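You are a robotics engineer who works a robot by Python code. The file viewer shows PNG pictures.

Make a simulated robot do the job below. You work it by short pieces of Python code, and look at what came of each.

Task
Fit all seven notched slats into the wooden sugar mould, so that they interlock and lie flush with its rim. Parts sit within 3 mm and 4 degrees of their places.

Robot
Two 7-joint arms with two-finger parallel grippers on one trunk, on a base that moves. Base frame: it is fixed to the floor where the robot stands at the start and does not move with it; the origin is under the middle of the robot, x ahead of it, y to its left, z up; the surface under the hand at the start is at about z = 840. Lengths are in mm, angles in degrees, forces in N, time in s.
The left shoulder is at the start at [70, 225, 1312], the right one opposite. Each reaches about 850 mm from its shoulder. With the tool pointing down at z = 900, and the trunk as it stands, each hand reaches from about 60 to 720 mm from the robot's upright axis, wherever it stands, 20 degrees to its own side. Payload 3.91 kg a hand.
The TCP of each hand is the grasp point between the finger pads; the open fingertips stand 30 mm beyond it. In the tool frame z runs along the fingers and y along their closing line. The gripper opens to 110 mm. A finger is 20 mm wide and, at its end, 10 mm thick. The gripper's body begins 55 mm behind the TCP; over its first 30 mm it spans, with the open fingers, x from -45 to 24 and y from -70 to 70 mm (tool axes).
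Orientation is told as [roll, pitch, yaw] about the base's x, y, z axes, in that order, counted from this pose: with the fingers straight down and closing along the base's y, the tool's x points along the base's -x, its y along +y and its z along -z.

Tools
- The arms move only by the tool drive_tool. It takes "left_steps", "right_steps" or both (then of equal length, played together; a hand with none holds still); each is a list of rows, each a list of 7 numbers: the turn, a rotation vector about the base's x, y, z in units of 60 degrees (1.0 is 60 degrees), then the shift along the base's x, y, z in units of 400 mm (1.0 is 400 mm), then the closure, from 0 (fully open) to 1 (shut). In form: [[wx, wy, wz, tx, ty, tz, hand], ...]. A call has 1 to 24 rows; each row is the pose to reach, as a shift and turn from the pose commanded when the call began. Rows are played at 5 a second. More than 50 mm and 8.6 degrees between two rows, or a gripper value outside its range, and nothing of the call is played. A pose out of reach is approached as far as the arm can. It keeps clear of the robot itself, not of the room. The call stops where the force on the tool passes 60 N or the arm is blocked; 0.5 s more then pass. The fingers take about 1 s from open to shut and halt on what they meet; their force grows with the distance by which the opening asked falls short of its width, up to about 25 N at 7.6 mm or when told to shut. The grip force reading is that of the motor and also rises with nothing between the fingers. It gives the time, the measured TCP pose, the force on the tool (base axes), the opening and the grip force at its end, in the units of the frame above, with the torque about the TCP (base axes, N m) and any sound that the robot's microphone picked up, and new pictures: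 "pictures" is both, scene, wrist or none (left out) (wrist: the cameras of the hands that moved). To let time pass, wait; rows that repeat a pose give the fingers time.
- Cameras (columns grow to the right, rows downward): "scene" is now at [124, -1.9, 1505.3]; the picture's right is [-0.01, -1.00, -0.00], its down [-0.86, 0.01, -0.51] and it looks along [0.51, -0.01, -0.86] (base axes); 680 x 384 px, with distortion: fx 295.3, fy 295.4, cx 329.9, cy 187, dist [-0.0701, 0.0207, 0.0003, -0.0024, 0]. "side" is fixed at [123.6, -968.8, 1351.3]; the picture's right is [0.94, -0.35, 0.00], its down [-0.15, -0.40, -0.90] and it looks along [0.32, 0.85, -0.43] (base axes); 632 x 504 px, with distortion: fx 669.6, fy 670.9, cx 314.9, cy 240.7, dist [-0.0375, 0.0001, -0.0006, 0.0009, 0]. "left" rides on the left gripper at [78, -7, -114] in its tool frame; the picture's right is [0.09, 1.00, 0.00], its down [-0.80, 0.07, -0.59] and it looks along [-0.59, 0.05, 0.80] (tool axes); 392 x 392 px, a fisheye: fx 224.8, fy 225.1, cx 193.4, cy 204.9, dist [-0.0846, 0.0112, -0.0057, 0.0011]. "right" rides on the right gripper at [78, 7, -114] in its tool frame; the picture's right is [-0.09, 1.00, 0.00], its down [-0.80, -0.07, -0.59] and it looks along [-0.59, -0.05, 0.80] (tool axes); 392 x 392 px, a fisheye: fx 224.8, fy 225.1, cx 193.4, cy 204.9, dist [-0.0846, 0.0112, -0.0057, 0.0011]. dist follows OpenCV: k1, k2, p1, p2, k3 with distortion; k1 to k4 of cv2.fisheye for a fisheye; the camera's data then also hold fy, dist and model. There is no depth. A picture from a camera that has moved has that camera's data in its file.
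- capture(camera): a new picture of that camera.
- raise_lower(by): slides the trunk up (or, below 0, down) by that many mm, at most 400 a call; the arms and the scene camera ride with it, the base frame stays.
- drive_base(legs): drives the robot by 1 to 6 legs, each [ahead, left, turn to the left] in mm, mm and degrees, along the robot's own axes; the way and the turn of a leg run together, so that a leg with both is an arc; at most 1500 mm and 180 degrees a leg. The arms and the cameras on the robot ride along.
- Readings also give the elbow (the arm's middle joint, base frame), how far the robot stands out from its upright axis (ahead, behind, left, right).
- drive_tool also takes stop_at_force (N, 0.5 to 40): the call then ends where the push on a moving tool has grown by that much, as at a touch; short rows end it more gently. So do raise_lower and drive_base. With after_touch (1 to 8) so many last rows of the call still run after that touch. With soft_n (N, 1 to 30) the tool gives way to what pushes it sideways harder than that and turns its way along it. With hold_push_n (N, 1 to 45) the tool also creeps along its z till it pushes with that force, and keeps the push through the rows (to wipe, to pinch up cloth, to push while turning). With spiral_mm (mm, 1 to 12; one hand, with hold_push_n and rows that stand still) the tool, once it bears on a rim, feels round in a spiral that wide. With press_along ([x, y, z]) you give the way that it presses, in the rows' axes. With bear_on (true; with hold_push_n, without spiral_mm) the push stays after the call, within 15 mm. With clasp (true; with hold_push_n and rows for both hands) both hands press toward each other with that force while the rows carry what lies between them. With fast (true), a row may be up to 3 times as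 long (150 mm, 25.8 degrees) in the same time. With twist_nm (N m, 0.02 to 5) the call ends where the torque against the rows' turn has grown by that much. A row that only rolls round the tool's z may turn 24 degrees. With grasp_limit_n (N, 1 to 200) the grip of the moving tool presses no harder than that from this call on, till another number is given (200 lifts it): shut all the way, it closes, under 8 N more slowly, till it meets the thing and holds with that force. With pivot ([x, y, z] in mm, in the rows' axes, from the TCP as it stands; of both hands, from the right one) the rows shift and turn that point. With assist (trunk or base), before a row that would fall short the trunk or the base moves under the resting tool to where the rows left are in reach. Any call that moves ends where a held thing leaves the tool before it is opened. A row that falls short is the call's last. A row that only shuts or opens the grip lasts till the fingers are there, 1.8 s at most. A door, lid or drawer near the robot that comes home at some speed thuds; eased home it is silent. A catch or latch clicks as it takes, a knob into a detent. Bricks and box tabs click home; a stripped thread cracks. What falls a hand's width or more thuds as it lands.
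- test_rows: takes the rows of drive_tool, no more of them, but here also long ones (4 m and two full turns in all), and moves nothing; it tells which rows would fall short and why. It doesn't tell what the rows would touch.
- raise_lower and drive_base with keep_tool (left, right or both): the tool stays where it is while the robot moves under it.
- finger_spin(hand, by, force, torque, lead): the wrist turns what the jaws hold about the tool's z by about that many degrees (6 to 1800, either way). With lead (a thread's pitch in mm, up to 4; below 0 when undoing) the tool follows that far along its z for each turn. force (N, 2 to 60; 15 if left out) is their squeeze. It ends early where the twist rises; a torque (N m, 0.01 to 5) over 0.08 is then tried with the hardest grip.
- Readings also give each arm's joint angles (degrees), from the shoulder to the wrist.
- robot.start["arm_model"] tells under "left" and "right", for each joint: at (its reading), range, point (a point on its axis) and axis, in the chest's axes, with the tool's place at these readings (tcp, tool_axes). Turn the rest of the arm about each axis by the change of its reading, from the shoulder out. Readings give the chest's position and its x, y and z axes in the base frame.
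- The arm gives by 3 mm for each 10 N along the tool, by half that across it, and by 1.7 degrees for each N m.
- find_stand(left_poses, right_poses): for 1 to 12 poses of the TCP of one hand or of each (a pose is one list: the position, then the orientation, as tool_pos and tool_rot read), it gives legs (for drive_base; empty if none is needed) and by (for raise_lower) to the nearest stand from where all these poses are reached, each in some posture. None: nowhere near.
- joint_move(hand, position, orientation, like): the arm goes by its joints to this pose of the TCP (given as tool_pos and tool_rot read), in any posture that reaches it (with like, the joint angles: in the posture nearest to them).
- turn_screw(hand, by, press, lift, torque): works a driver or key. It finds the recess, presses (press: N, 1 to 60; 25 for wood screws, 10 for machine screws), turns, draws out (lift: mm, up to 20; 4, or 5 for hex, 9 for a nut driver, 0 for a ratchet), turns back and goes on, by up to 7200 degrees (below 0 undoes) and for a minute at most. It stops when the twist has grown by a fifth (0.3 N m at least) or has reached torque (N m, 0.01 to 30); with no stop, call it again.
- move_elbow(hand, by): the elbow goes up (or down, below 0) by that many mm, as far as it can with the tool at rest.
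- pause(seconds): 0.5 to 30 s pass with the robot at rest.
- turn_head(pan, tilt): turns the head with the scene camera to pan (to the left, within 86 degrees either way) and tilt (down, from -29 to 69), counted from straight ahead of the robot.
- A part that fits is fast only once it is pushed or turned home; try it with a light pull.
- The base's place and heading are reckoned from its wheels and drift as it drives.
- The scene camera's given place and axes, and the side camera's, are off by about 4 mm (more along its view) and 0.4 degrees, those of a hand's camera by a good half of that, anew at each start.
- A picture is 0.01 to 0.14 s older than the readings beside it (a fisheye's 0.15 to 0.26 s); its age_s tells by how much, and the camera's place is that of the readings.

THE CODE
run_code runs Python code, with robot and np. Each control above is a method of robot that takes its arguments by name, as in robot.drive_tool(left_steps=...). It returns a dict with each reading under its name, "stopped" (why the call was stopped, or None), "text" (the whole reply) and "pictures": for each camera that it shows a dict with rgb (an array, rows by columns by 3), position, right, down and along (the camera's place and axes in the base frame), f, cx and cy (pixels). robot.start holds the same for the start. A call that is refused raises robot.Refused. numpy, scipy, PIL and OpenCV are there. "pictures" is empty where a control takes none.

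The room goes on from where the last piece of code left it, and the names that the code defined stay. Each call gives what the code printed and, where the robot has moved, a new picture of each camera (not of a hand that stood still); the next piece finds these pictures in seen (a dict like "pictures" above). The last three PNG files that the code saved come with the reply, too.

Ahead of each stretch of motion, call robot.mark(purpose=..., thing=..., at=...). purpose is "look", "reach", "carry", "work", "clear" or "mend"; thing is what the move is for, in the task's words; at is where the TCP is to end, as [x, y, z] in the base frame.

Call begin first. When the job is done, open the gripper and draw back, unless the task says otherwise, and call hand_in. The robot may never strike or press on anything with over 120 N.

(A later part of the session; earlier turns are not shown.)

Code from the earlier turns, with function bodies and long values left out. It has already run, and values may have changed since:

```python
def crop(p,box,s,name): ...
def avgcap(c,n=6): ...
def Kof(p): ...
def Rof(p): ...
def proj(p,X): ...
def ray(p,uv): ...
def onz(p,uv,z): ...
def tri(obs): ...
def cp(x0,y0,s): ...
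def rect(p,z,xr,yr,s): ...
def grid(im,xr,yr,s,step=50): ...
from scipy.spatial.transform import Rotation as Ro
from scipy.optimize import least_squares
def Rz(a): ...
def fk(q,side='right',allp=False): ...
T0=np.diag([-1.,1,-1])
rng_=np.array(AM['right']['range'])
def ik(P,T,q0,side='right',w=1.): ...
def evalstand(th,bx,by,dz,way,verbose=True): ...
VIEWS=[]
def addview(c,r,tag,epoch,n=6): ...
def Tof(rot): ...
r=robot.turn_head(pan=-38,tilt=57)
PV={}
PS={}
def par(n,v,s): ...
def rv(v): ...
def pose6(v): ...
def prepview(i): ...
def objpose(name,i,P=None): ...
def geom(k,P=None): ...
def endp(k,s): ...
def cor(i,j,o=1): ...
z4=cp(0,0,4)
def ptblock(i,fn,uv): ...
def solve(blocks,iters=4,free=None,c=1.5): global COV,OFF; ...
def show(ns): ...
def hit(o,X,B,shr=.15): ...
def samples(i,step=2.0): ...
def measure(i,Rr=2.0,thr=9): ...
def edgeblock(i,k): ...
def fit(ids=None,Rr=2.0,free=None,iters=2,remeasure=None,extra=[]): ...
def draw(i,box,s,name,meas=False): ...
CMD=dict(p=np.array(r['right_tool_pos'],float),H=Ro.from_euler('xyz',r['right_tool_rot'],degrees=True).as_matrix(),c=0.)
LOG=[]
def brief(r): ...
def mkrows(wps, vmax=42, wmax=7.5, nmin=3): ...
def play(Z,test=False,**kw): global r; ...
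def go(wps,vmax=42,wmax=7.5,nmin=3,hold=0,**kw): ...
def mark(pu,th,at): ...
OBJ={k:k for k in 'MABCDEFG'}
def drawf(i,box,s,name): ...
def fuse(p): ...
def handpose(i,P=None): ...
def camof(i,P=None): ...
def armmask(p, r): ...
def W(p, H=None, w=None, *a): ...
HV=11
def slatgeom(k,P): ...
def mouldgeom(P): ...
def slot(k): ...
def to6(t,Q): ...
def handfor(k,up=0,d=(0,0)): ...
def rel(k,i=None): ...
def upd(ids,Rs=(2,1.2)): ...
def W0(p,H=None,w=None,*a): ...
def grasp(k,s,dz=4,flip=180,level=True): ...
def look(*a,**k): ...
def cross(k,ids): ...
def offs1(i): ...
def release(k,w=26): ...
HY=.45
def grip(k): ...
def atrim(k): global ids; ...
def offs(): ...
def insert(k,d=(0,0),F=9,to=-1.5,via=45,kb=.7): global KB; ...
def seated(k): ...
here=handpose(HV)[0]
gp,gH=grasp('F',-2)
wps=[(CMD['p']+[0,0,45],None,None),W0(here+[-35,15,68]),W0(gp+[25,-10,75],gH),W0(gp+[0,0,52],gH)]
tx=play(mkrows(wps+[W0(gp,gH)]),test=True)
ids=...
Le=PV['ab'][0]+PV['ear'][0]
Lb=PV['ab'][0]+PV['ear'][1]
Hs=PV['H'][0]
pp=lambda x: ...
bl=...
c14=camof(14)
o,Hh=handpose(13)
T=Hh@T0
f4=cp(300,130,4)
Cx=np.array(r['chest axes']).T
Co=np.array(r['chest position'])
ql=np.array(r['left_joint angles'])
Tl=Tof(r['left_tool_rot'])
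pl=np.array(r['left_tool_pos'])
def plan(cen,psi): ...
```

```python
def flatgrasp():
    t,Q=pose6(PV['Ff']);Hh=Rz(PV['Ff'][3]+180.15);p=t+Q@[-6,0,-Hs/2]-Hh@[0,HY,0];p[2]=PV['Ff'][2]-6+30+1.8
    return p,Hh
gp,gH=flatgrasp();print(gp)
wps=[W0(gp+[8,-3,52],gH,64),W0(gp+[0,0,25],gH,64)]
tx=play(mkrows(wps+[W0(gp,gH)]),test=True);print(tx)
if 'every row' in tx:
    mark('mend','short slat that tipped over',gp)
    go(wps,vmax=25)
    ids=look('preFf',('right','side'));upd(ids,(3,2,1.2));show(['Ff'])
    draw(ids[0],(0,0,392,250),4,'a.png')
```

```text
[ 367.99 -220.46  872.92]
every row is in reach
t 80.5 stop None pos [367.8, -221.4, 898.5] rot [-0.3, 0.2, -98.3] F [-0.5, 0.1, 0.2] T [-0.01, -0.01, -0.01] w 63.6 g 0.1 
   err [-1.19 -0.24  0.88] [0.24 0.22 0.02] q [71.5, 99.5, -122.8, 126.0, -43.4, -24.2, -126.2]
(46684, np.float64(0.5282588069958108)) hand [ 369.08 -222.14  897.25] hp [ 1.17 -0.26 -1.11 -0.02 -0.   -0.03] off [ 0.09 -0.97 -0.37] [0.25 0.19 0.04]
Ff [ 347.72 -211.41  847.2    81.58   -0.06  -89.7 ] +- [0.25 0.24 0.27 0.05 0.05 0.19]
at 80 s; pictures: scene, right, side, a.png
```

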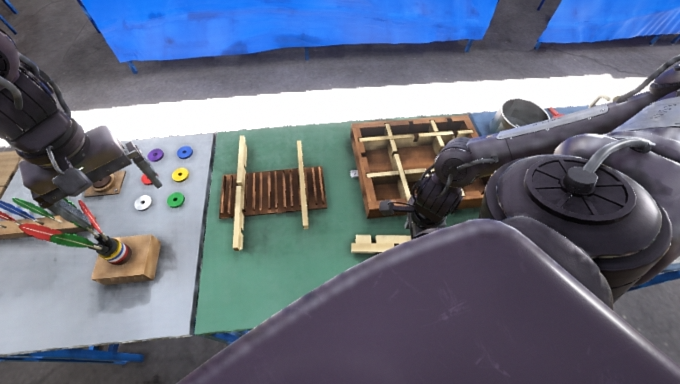

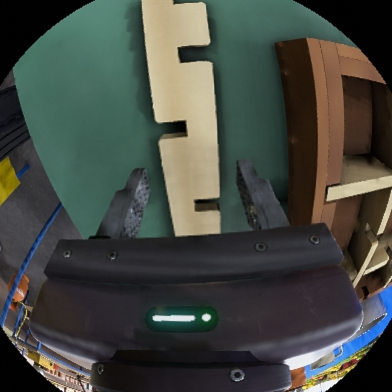

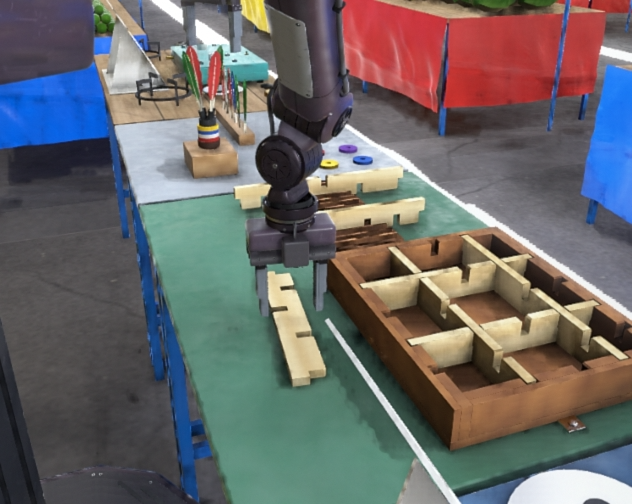

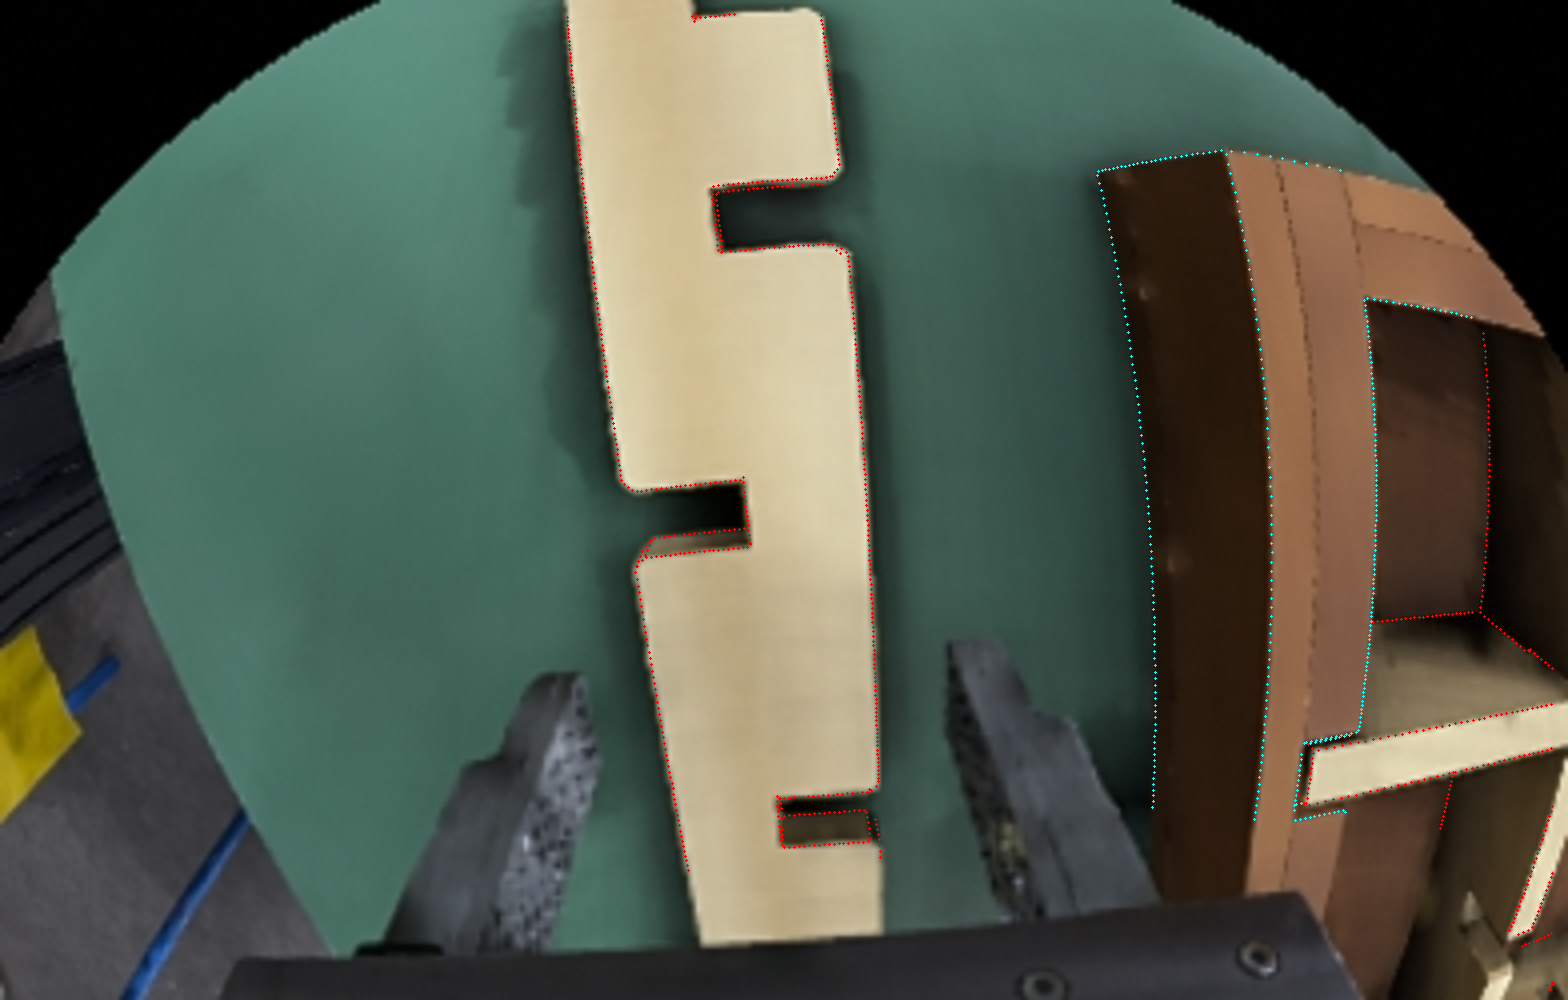

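```python
gp,gH=flatgrasp();gp[2]-=.7
KB=.7;wps=[W(gp,gH)];KB=1.
go(wps,vmax=4.5,stop_at_force=5)
ids=look('atFf',('right','side'));upd(ids)
o,Hh=handpose(HV);t,Q=pose6(PV['Ff']);v=to6(Hh.T@(t-o),Hh.T@Q);print('in hand',v)
if o[2]<874 and not r['stopped']:
    v[1]=HY-Hs/2;v[3]=np.round(v[3]/180)*180-.15;v[5]=-90
    par('Ffh',v,[2,1,2,.3,1,1]);OBJ['F']='Ffh'
    play(np.array([[0,0,0,0,0,0,1.]]))
```

```text
t 82.4 stop None pos [368.4, -218.5, 871.3] rot [0.1, -0.3, -98.3] F [0.0, -0.1, 0.4] T [-0.04, -0.03, -0.01] w 63.6 g 0.0 
   err [ 0.21  1.5  -1.17] [-0.14  0.06  0.02] q [69.1, 93.9, -125.2, 122.3, -38.0, -25.4, -125.5]
(48629, np.float64(0.5263476372433705)) hand [ 368.5  -219.53  873.06] hp [-0.58 -0.17  0.78  0.03 -0.08  0.05] off [0.3  0.47 0.59] [-0.08 -0.06  0.03]
in hand [ -5.18 -21.77 -25.79 179.85  -0.29 -89.47]
t 83.7 stop None pos [368.2, -218.1, 871.7] rot [0.3, -0.3, -98.2] F [-0.1, -0.6, -1.0] T [0.0, -0.02, 0.02] w 42.9 g 25.4 
   err [ 0.01  1.9  -0.77] [-0.17 -0.14  0.12] q [69.0, 94.0, -125.2, 122.5, -37.8, -25.7, -125.5]
at 84 s; pictures: scene, right, side
```

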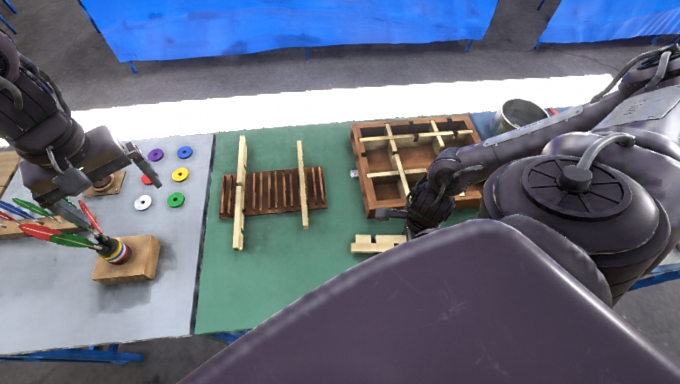

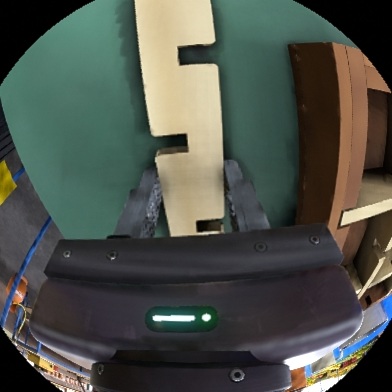

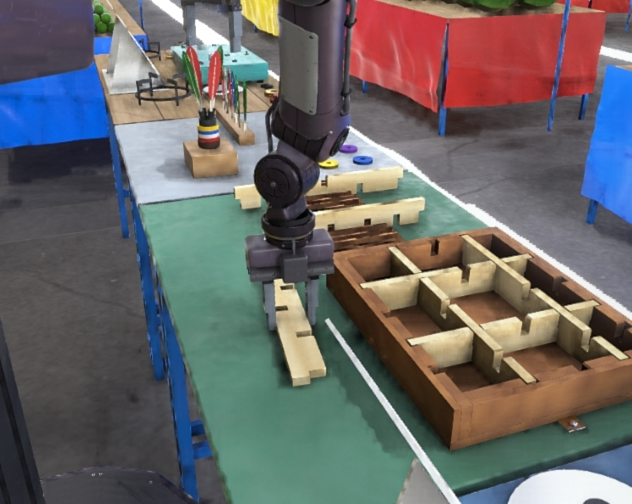

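```python
CL=dict(p=np.mean([x[1]['left_tool_pos'] for x in LOG[-8:]],0),H=Ro.from_euler('xyz',r['left_tool_rot'],degrees=True).as_matrix(),c=0.)
def mkrowsL(wps,**k):
    global CMD
    keep=CMD;CMD=CL
    try: return mkrows(wps,**k)
    finally: CMD=keep
SC=np.array([60,60,60,400,400,400,1.])
def briefL(r): print('L',r['stopped'],r['left_tool_pos'],r['left_tool_rot'],'F',r['left_force'],'T',r['left_wrist_torque'],'w',r['left_width'],'g',r['left_finger_force'],'err',np.array(r['left_tool_pos'])-CL['p'],'q',r['left_joint angles'],'elb',r['left_elbow'])
def play2(ZL,ZR=None,test=False,**kw):
    global r
    a=dict(left_steps=(ZL/SC).tolist())
    if ZR is not None: a['right_steps']=(ZR/SC).tolist()
    if test: return robot.test_rows(**a)['text']
    r=robot.drive_tool(**a,**kw)
    for C_,Z in((CL,ZL),(CMD,ZR)):
        if Z is not None: C_.update(p=C_['p']+Z[-1,3:6],H=rv(Z[-1,:3])@C_['H'],c=float(Z[-1,6]))
    LOG.append((dict(CMD),r));brief(r);briefL(r)
    if r['stopped']: print(r['text'])
cen=np.array([480,-40,992.]);s,T1,T2=plan(cen,120)
HR=Rz(300.15);pR=cen-5.2*s+[0,0,25.8]
wR=[(CMD['p']+[0,0,45],None,None),(CMD['p']+[12,20,105],CMD['H']@Rz(3),None),W0(pR,HR)]
wL=[(cen+190*s,T1@T0,40)]
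n=17;ZR=mkrows(wR,nmin=n);ZL=mkrowsL(wL,nmin=n);print(len(ZR),len(ZL))
ex=[np.r_[Ro.from_matrix(rv(s*a)@T1@T0@CL['H'].T).as_rotvec(degrees=True),cen+121*s-CL['p'],.88] for a in(0,30,60,90)]
print(play2(np.r_[ZL,ex],np.r_[ZR,np.repeat(ZR[-1:],4,0)],test=True))
```

```text
17 17
every row is in reach
at 84 s; pictures: scene, side
```

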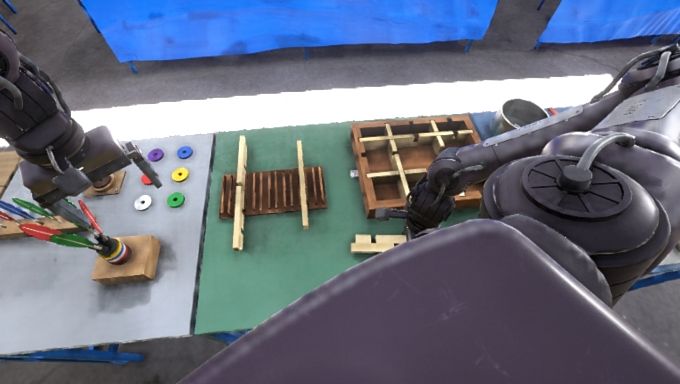

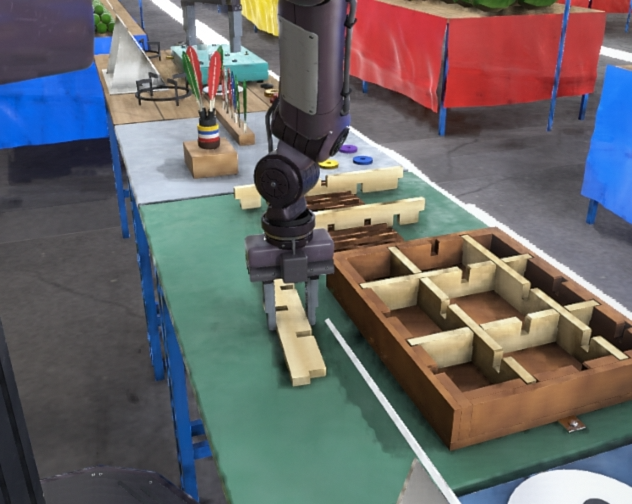

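```python
mark('mend','short slat that tipped over',pR)
play2(ZL,ZR);print(r['text'])
ids=look('exch',('right','side','left'))
PS['v%d'%ids[2]][:]=[2,2,2,.3,.3,.3];VIEWS[ids[2]]['off']=True
upd(ids,(3,2,1.2));show(['Ffh']);t,Q=objpose('Ffh',HV);print(t+Q@[0,0,-Hs/2],to6(t,Q))
draw(ids[2],(0,0,392,250),4,'a.png');draw(ids[1],(100,30,420,300),4,'b.png')
```

```text
t 88.3 stop None pos [485.1, -44.0, 1017.0] rot [0.2, 0.3, -59.9] F [-0.1, 0.6, -0.8] T [0.03, 0.01, -0.02] w 42.9 g 25.4 
   err [ 1.5  1.2 -0.5] [ 0.36 -0.07 -0.  ] q [87.7, 67.2, -101.9, 117.1, -77.5, -7.3, -130.3]
L None [381.4, 126.4, 991.4] [-90.0, 0.4, 30.3] F [0.0, 0.8, 0.0] T [-0.02, -0.01, 0.0] w 40.9 g 0.1 err [-3.6   1.86 -0.6 ] q [47.8, 35.4, -99.7, 89.7, 9.5, 36.0, 137.7] elb [28.8, 459.4, 1180.3]
time: 88.3
left_tool_pos: [381.4, 126.4, 991.4]
left_tool_rot: [-90.0, 0.4, 30.3]
left_force: [0.0, 0.8, 0.0]
left_wrist_torque: [-0.02, -0.01, 0.0]
left_width: 40.9
left_finger_force: 0.1
left_joint angles: [47.8, 35.4, -99.7, 89.7, 9.5, 36.0, 137.7]
left_elbow: [28.8, 459.4, 1180.3]
right_tool_pos: [485.1, -44.0, 1017.0]
right_tool_rot: [0.2, 0.3, -59.9]
right_force: [-0.1, 0.6, -0.8]
right_wrist_torque: [0.03, 0.01, -0.02]
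right_width: 42.9
right_finger_force: 25.4
right_joint angles: [87.7, 67.2, -101.9, 117.1, -77.5, -7.3, -130.3]
right_elbow: [425.3, -321.9, 1343.6]
left joints allow a turn about the tool's z of: [340.0, -90.0]
right joints allow a turn about the tool's z of: [300.0, -40.0]
trunk travel left (down, up): [-848.0, 92.0]
robot x, y, heading: [-2.8, -1.2, 30.9]
stands out: [457.0, 265.0, 454.0, 566.0]
chest position: [4.5, 1.6, 1351.8]
chest axes: [[0.8604, 0.5097, -0.0036], [-0.5097, 0.8604, 0.001], [0.0036, 0.001, 1.0]]
head pan, tilt: [-38.1, 57.0]
(50778, np.float64(0.5218141557381031)) hand [ 484.85  -44.76 1015.77] hp [ 0.05 -0.23 -1.04  0.03 -0.06  0.03] off [ 1.25  0.44 -1.73] [ 0.36 -0.16 -0.02]
Ffh [ -5.22 -21.37 -25.03 179.88  -0.24 -89.73] +- [0.19 0.12 0.33 0.07 0.12 0.3 ]
[482.68 -39.91 990.66] [463.79 -50.8  990.66 119.97  -0.5  -90.  ]
at 88 s; pictures: scene, right, left, side, a.png, b.png
```

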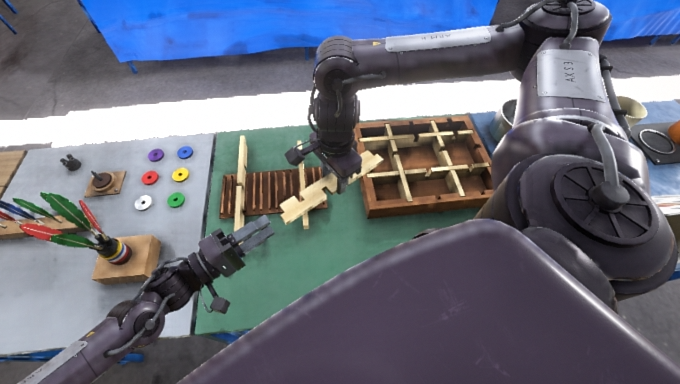

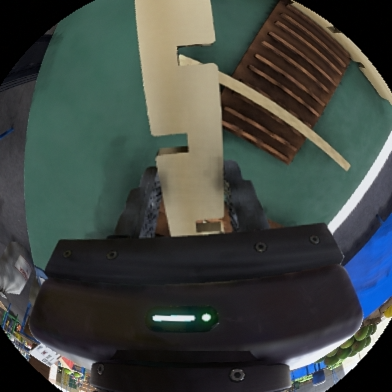

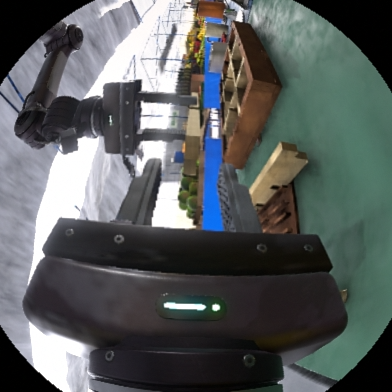

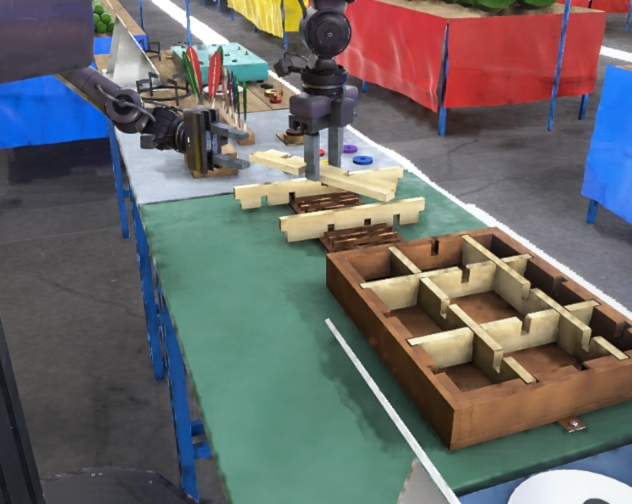

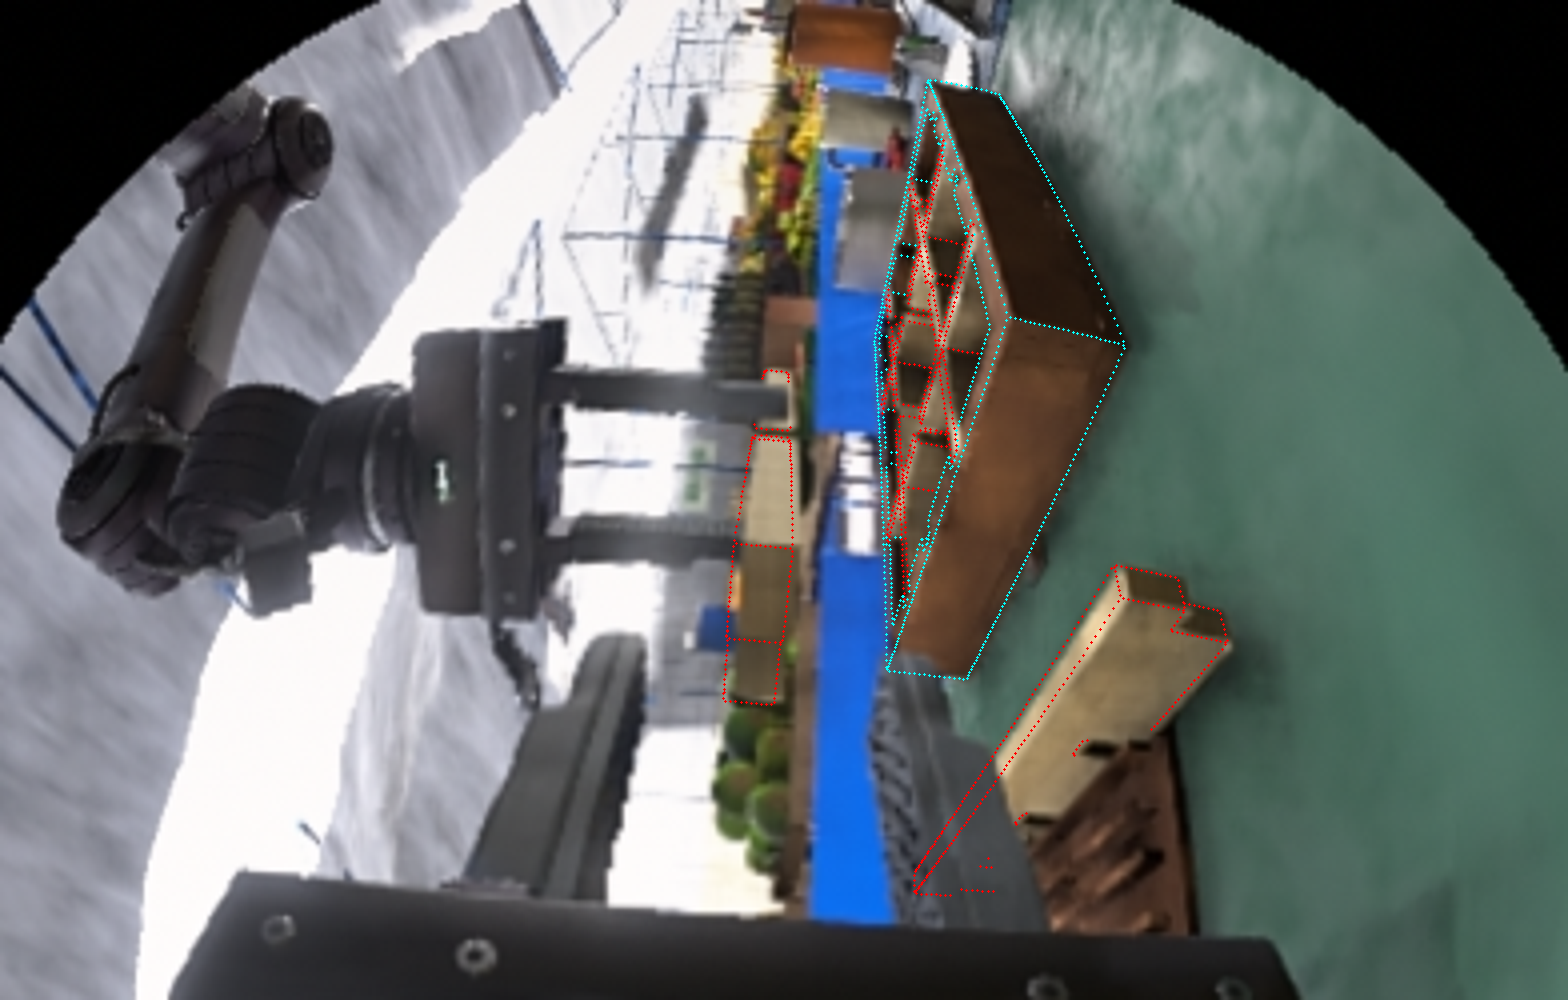

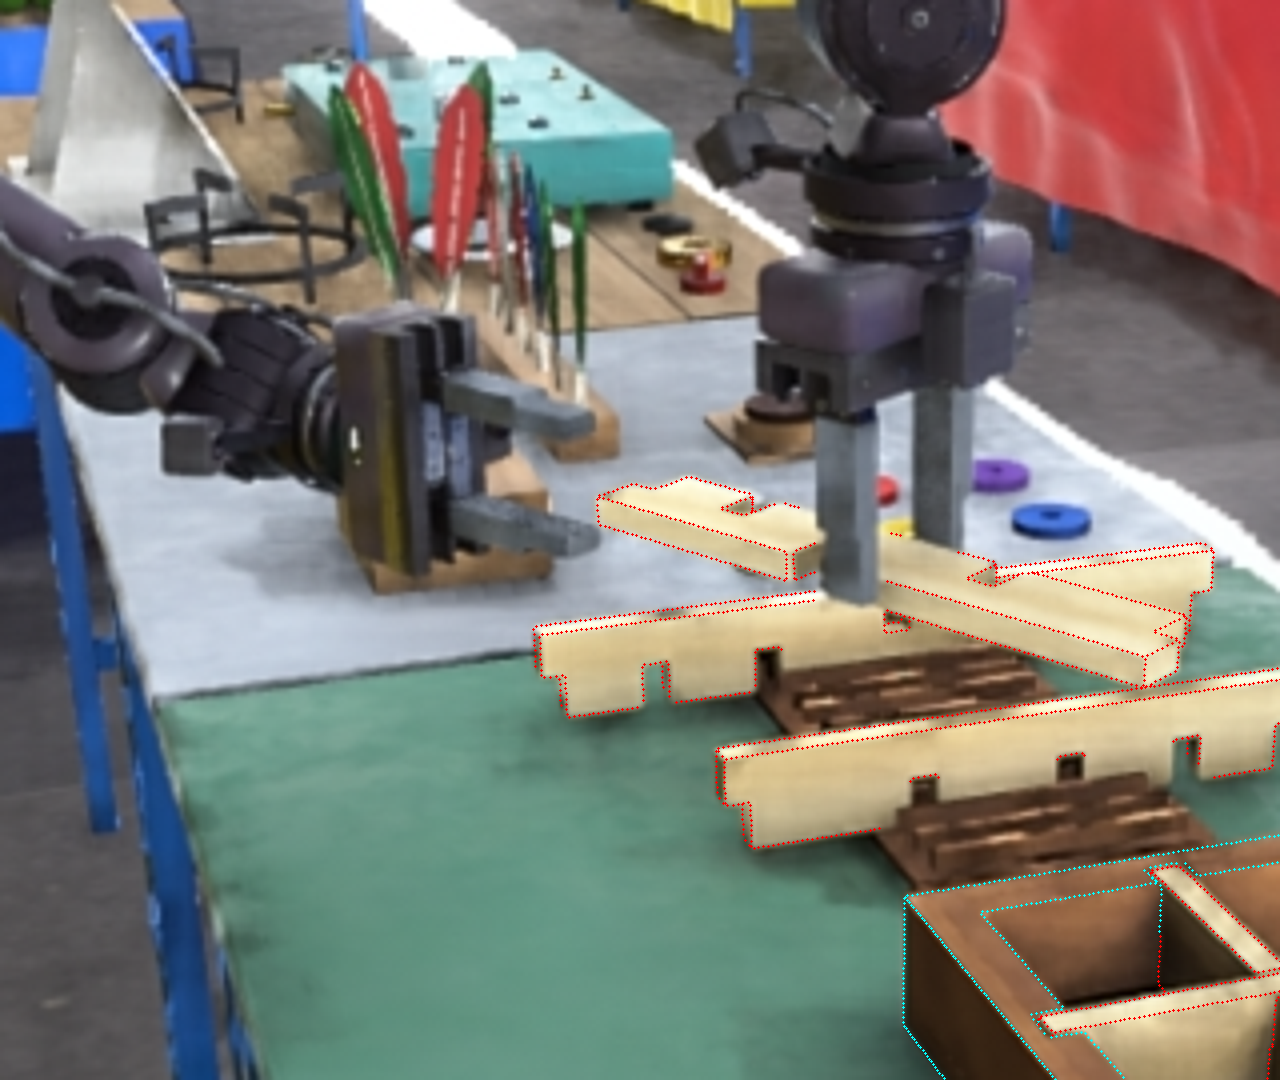

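```python
iL=ids[2];measure(iL,1.5);solve([edgeblock(iL,o_) for o_ in VIEWS[iL]['meas']],3,free=['v%d'%iL]);show(['v%d'%iL,'c_left'])
t,Q=objpose('Ffh',HV);cen=t+Q@[0,0,-Hs/2];s=Q[:,0];up=Q[:,2];T1=np.c_[up,np.cross(-s,up),-s]
dL=np.array(r['left_tool_pos'])-CL['p'];print(dL,VIEWS[iL]['position']-Tof(r['left_tool_rot'])@[78,-7,-114]-CL['p'])
for amax in (80,90,100,110):
    ex=[np.r_[Ro.from_matrix(rv(s*a)@T1@T0@CL['H'].T).as_rotvec(degrees=True),cen+121*s-dL-CL['p'],.88] for a in np.linspace(0,amax,14)]
    print(amax,play2(np.array(ex),test=True))
Cx=np.array(r['chest axes']).T;Co=np.array(r['chest position']);q=np.array(r['left_joint angles'])
for a in (0,30,45,60,75,90):
    P_=Cx.T@(cen+121*s-Co);T_=Cx.T@rv(s*a)@T1;q0=q.copy()
    f=lambda q:np.r_[fk(q,'left')[0]-P_,300*Ro.from_matrix(fk(q,'left')[1]@T_.T).as_rotvec(),.01*(q-q0)]
    sol=least_squares(f,q0,bounds=(rng_[:,0]+2,rng_[:,1]-2));q=sol.x;pts=fk(q,'left',True)[2]
    print(a,np.round(q),np.linalg.norm(sol.fun[:6]).round(1),[np.round(Co+Cx@pts[j]) for j in(3,4,5)])
```

```text
v63 [-1.1   0.47  1.55  0.12 -0.05 -0.07] +- [0.39 0.21 0.44 0.04 0.07 0.05]
c_left [ 3.83  1.24 -2.76 -0.29 -0.05 -0.04] +- 
[-3.6   1.86 -0.6 ] [-1.88  1.46 -1.14]
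80 every row is in reach
90 every row is in reach
100 left hand would fall short: row 14 (row 14: the arm would meet the robot's body; short by 0.0 mm and 6.0 degrees; another posture of the arm reaches the last pose; with assist the robot looks for a place from which the rows are in reach)
110 left hand would fall short: row 13, 14 (row 13: the arm would meet the robot's body; short by 0.0 mm and 7.0 degrees; another posture of the arm reaches the last pose; with assist the robot looks for a place from which the rows are in reach)
0 [ 48.  23. -99.  82.   8.  31. 139.] 0.0 [array([  73.,  422., 1160.]), array([ 270.,  270., 1020.]), array([327., 230., 993.])]
30 [ 43.  24. -91.  82.   0.  31. 163.] 0.0 [array([  60.,  416., 1147.]), array([ 272.,  271., 1022.]), array([327., 230., 993.])]
45 [ 37.  23. -81.  82. -11.  31. 170.] 0.0 [array([  43.,  403., 1128.]), array([ 276.,  274., 1025.]), array([327., 230., 993.])]
60 [ 26.  19. -61.  80. -32.  27. 170.] 0.0 [array([  20.,  366., 1096.]), array([ 284.,  281., 1026.]), array([327., 230., 993.])]
75 [ 16.  10. -41.  76. -53.  18. 170.] 0.0 [array([  10.,  311., 1070.]), array([ 290.,  290., 1017.]), array([327., 230., 993.])]
90 [  9.  -6. -16.  70. -73.  -0. 170.] 0.0 [array([  19.,  232., 1061.]), array([290., 294., 994.]), array([327., 230., 993.])]
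at 88 s; pictures: scene, side
```

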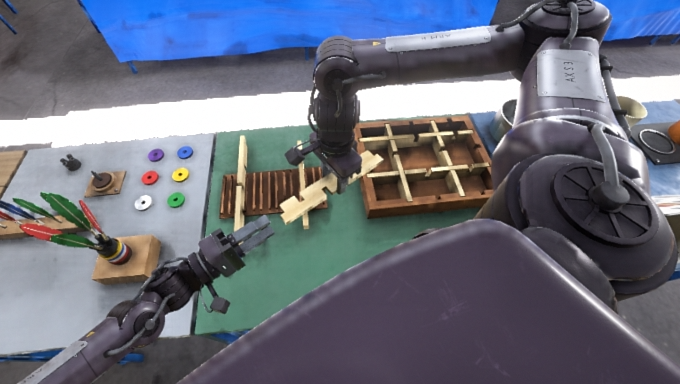

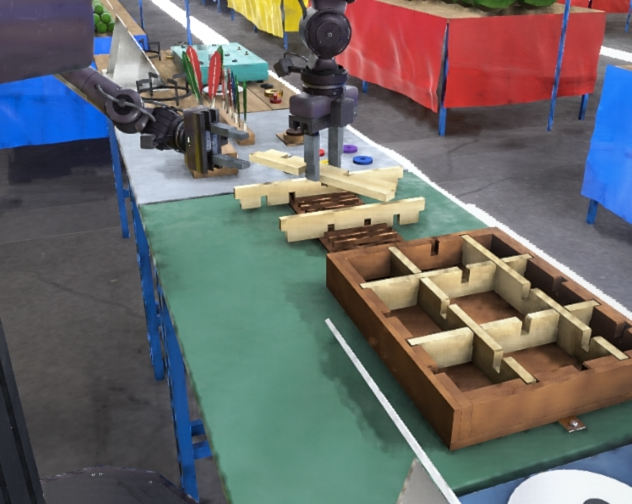

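```python
dL=np.array([-2.2,1.9,-.5]);Tp=rv(-s*90)@T1
ZL=mkrowsL([(cen+178*s-dL,Tp@T0,66),(cen+121*s-dL,Tp@T0,66)],vmax=16)
ex=[np.r_[Ro.from_matrix(rv(s*a)@Tp@T0@CL['H'].T).as_rotvec(degrees=True),ZL[-1,3:]] for a in(45,90)]
tx=play2(np.r_[ZL,ex],test=True);print(len(ZL),tx)
if 'every row' in tx:
    mark('mend','short slat that tipped over',cen+121*s)
    play2(ZL)
    ids=look('exch2',('right','side','left'));iL=ids[2]
    PS['v%d'%iL][:]=[2,2,2,.3,.3,.3]
    for i in ids: VIEWS[i]['off']=True
    draw(iL,(0,0,392,250),4,'a.png')
```

```text
18 every row is in reach
t 92.2 stop None pos [485.3, -44.2, 1016.9] rot [0.2, 0.3, -59.9] F [-0.4, -0.3, -0.9] T [0.04, 0.02, -0.03] w 42.9 g 25.0 
   err [ 1.7  1.  -0.6] [ 0.36 -0.07 -0.  ] q [87.7, 67.2, -101.9, 117.2, -77.5, -7.4, -130.2]
L None [421.7, 61.3, 992.1] [-19.0, -89.4, -41.0] F [0.4, 0.2, 0.4] T [-0.03, 0.01, 0.0] w 66.1 g 0.2 err [-2.74 -1.71 -0.12] q [57.6, 20.3, -116.1, 82.1, 26.9, 27.7, 61.1] elb [108.0, 425.5, 1192.9]
at 92 s; pictures: scene, left, side, a.png
```

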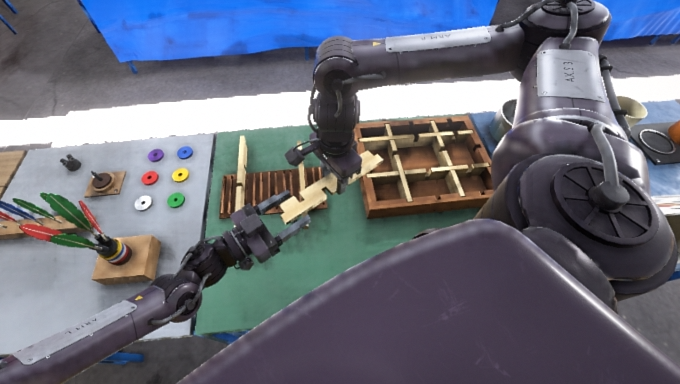

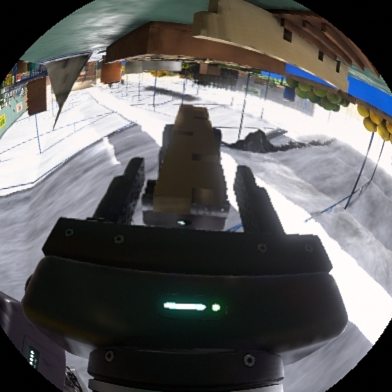

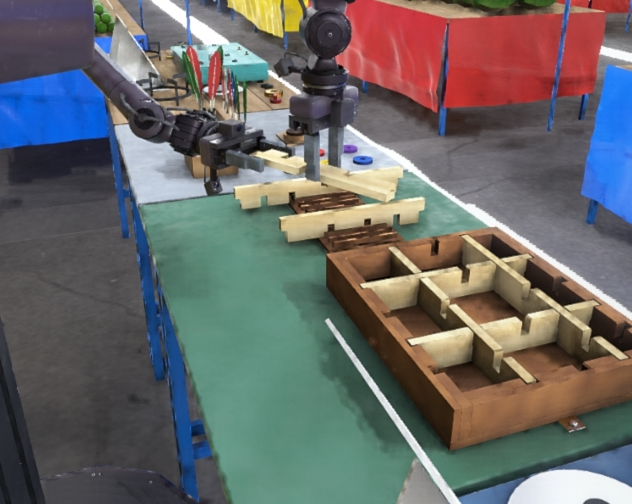

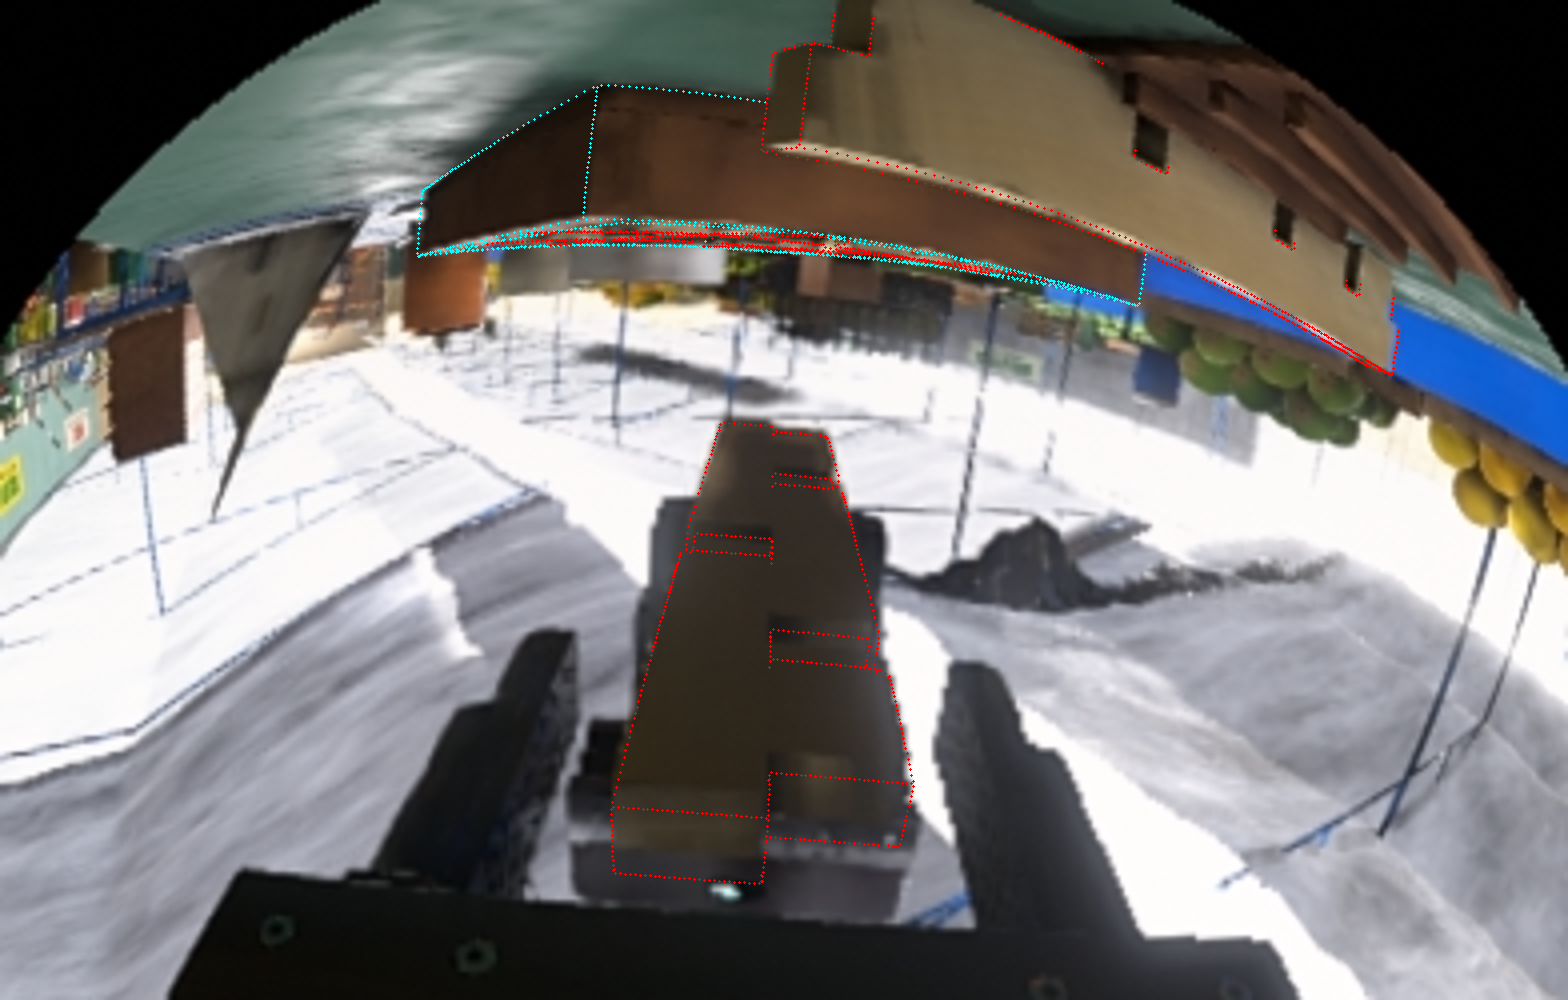

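```python
play2(np.array([[0,0,0,0,0,0,1.]]))
if 41<r['left_width']<45 and r['left_finger_force']>20 and not r['stopped']:
    play(np.array([[0,0,0,0,0,0,1-68/110]]));briefL(r)
    ZL=mkrowsL([(CL['p'],rv(s*90)@CL['H'],None)]);print(len(ZL),play2(ZL,test=True))
    crop(avgcap('side',2),(150,60,420,260),5,'b.png')
```

```text
t 93.5 stop None pos [485.0, -43.8, 1016.9] rot [0.0, 0.3, -59.9] F [-0.8, 0.1, -0.3] T [0.1, -0.14, -0.1] w 42.9 g 24.5 
   err [ 1.4  1.4 -0.6] [ 0.26  0.1  -0.  ] q [87.7, 66.9, -101.8, 117.0, -77.7, -7.1, -130.1]
L None [421.1, 63.7, 991.6] [-41.6, -89.0, -18.3] F [0.3, 1.5, -0.9] T [-0.1, 0.19, 0.2] w 43.4 g 24.5 err [-3.34  0.69 -0.62] q [57.6, 20.4, -116.0, 82.1, 26.6, 27.7, 61.4] elb [108.0, 425.5, 1192.9]
t 95.2 stop None pos [484.9, -43.9, 1017.1] rot [0.0, 0.4, -59.9] F [-0.7, -0.2, 0.1] T [0.02, 0.02, 0.01] w 68.4 g 0.0 
   err [ 1.3  1.3 -0.4] [ 0.35  0.15 -0.  ] q [87.7, 67.0, -101.8, 117.0, -77.7, -7.0, -130.1]
L None [420.7, 63.7, 991.6] [-8.3, -89.2, -51.6] F [0.3, -0.7, 0.1] T [0.08, 0.04, 0.0] w 43.4 g 24.7 err [-3.74  0.69 -0.62] q [57.7, 20.4, -116.1, 82.1, 26.7, 27.7, 61.0] elb [108.0, 425.5, 1192.9]
15 every row is in reach
at 95 s; pictures: scene, right, left, side, b.png
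```

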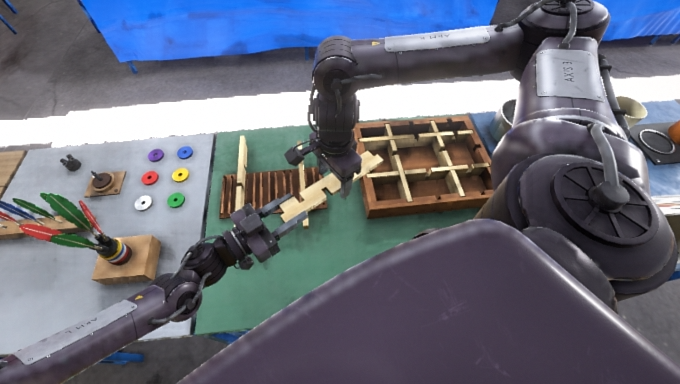

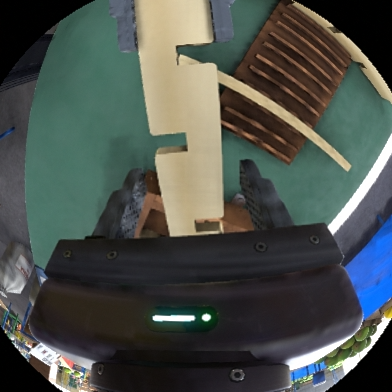

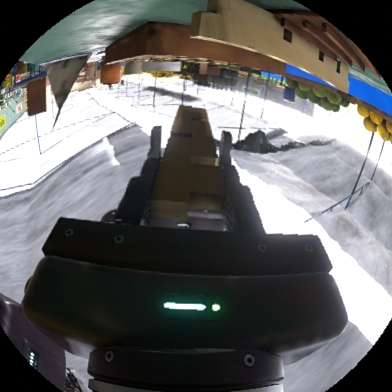

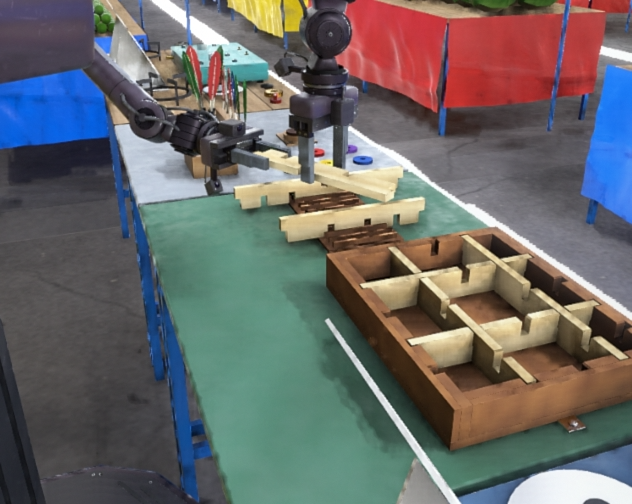

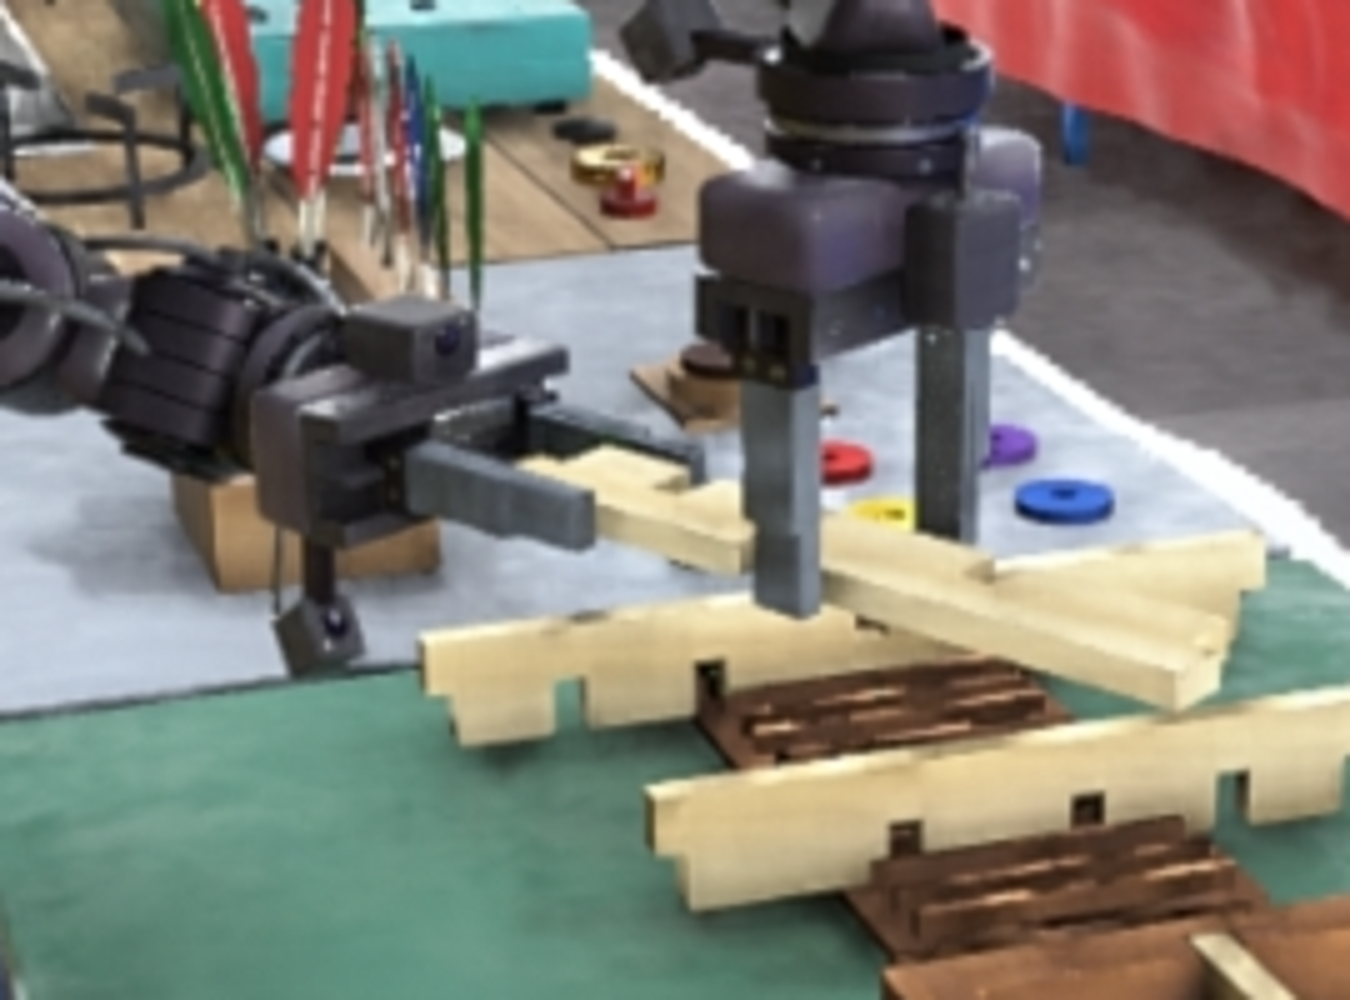

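```python
play2(ZL)
par('Fu',[*(cen+[0,0,Hs/2]),120,-.5,0],[5,5,5,3,3,1]);OBJ['F']='Fu'
ids=look('upF',('right','side','scene'))
VIEWS[ids[0]]['masks']=[[(130,0),(215,0),(215,52),(130,58)]]
def coarse(ids,nm,k,Rs=(8,5,3,2)):
    for Rr in Rs:
        for i in ids: measure(i,Rr if VIEWS[i]['cam']=='right' else min(Rr,2.5))
        solve([edgeblock(i,k) for i in ids if k in VIEWS[i]['meas']],3,free=[nm],c=Rr*1.5)
coarse(ids,'Fu','F');upd(ids);show(['Fu'])
o,Hh=handpose(HV);t,Q=pose6(PV['Fu']);print('in hand',to6(Hh.T@(t-o),Hh.T@Q))
draw(ids[0],(0,0,392,250),4,'a.png');draw(ids[1],(150,60,420,260),5,'b.png')
```

```text
t 98.7 stop None pos [484.8, -44.0, 1017.1] rot [0.0, 0.4, -59.9] F [0.5, 0.6, -0.2] T [-0.02, 0.04, 0.03] w 68.4 g 0.0 
   err [ 1.2  1.2 -0.4] [ 0.35  0.15 -0.  ] q [87.8, 67.0, -101.8, 117.0, -77.8, -6.9, -130.1]
L None [420.9, 63.9, 991.6] [-89.3, 0.4, 30.0] F [-0.5, -1.0, -0.8] T [0.1, 0.06, 0.01] w 43.4 g 24.7 err [-3.54  0.89 -0.62] q [45.4, 24.3, -95.1, 83.7, 4.3, 30.5, 135.6] elb [64.4, 421.9, 1151.5]
(53388, np.float64(0.5201706137680466)) hand [ 484.31  -44.67 1016.49] hp [-0.22 -0.41 -0.17 -0.13  0.02 -0.02] off [ 0.71  0.53 -1.01] [ 0.16  0.18 -0.01]
Fu [ 482.5   -40.19 1012.19  120.12   -0.95   -0.42] +- [0.26 0.32 0.27 0.09 0.09 0.3 ]
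in hand [  -4.76    0.69   -4.33 -179.97   -0.7    -0.54]
at 99 s; pictures: scene, left, side, a.png, b.png
```

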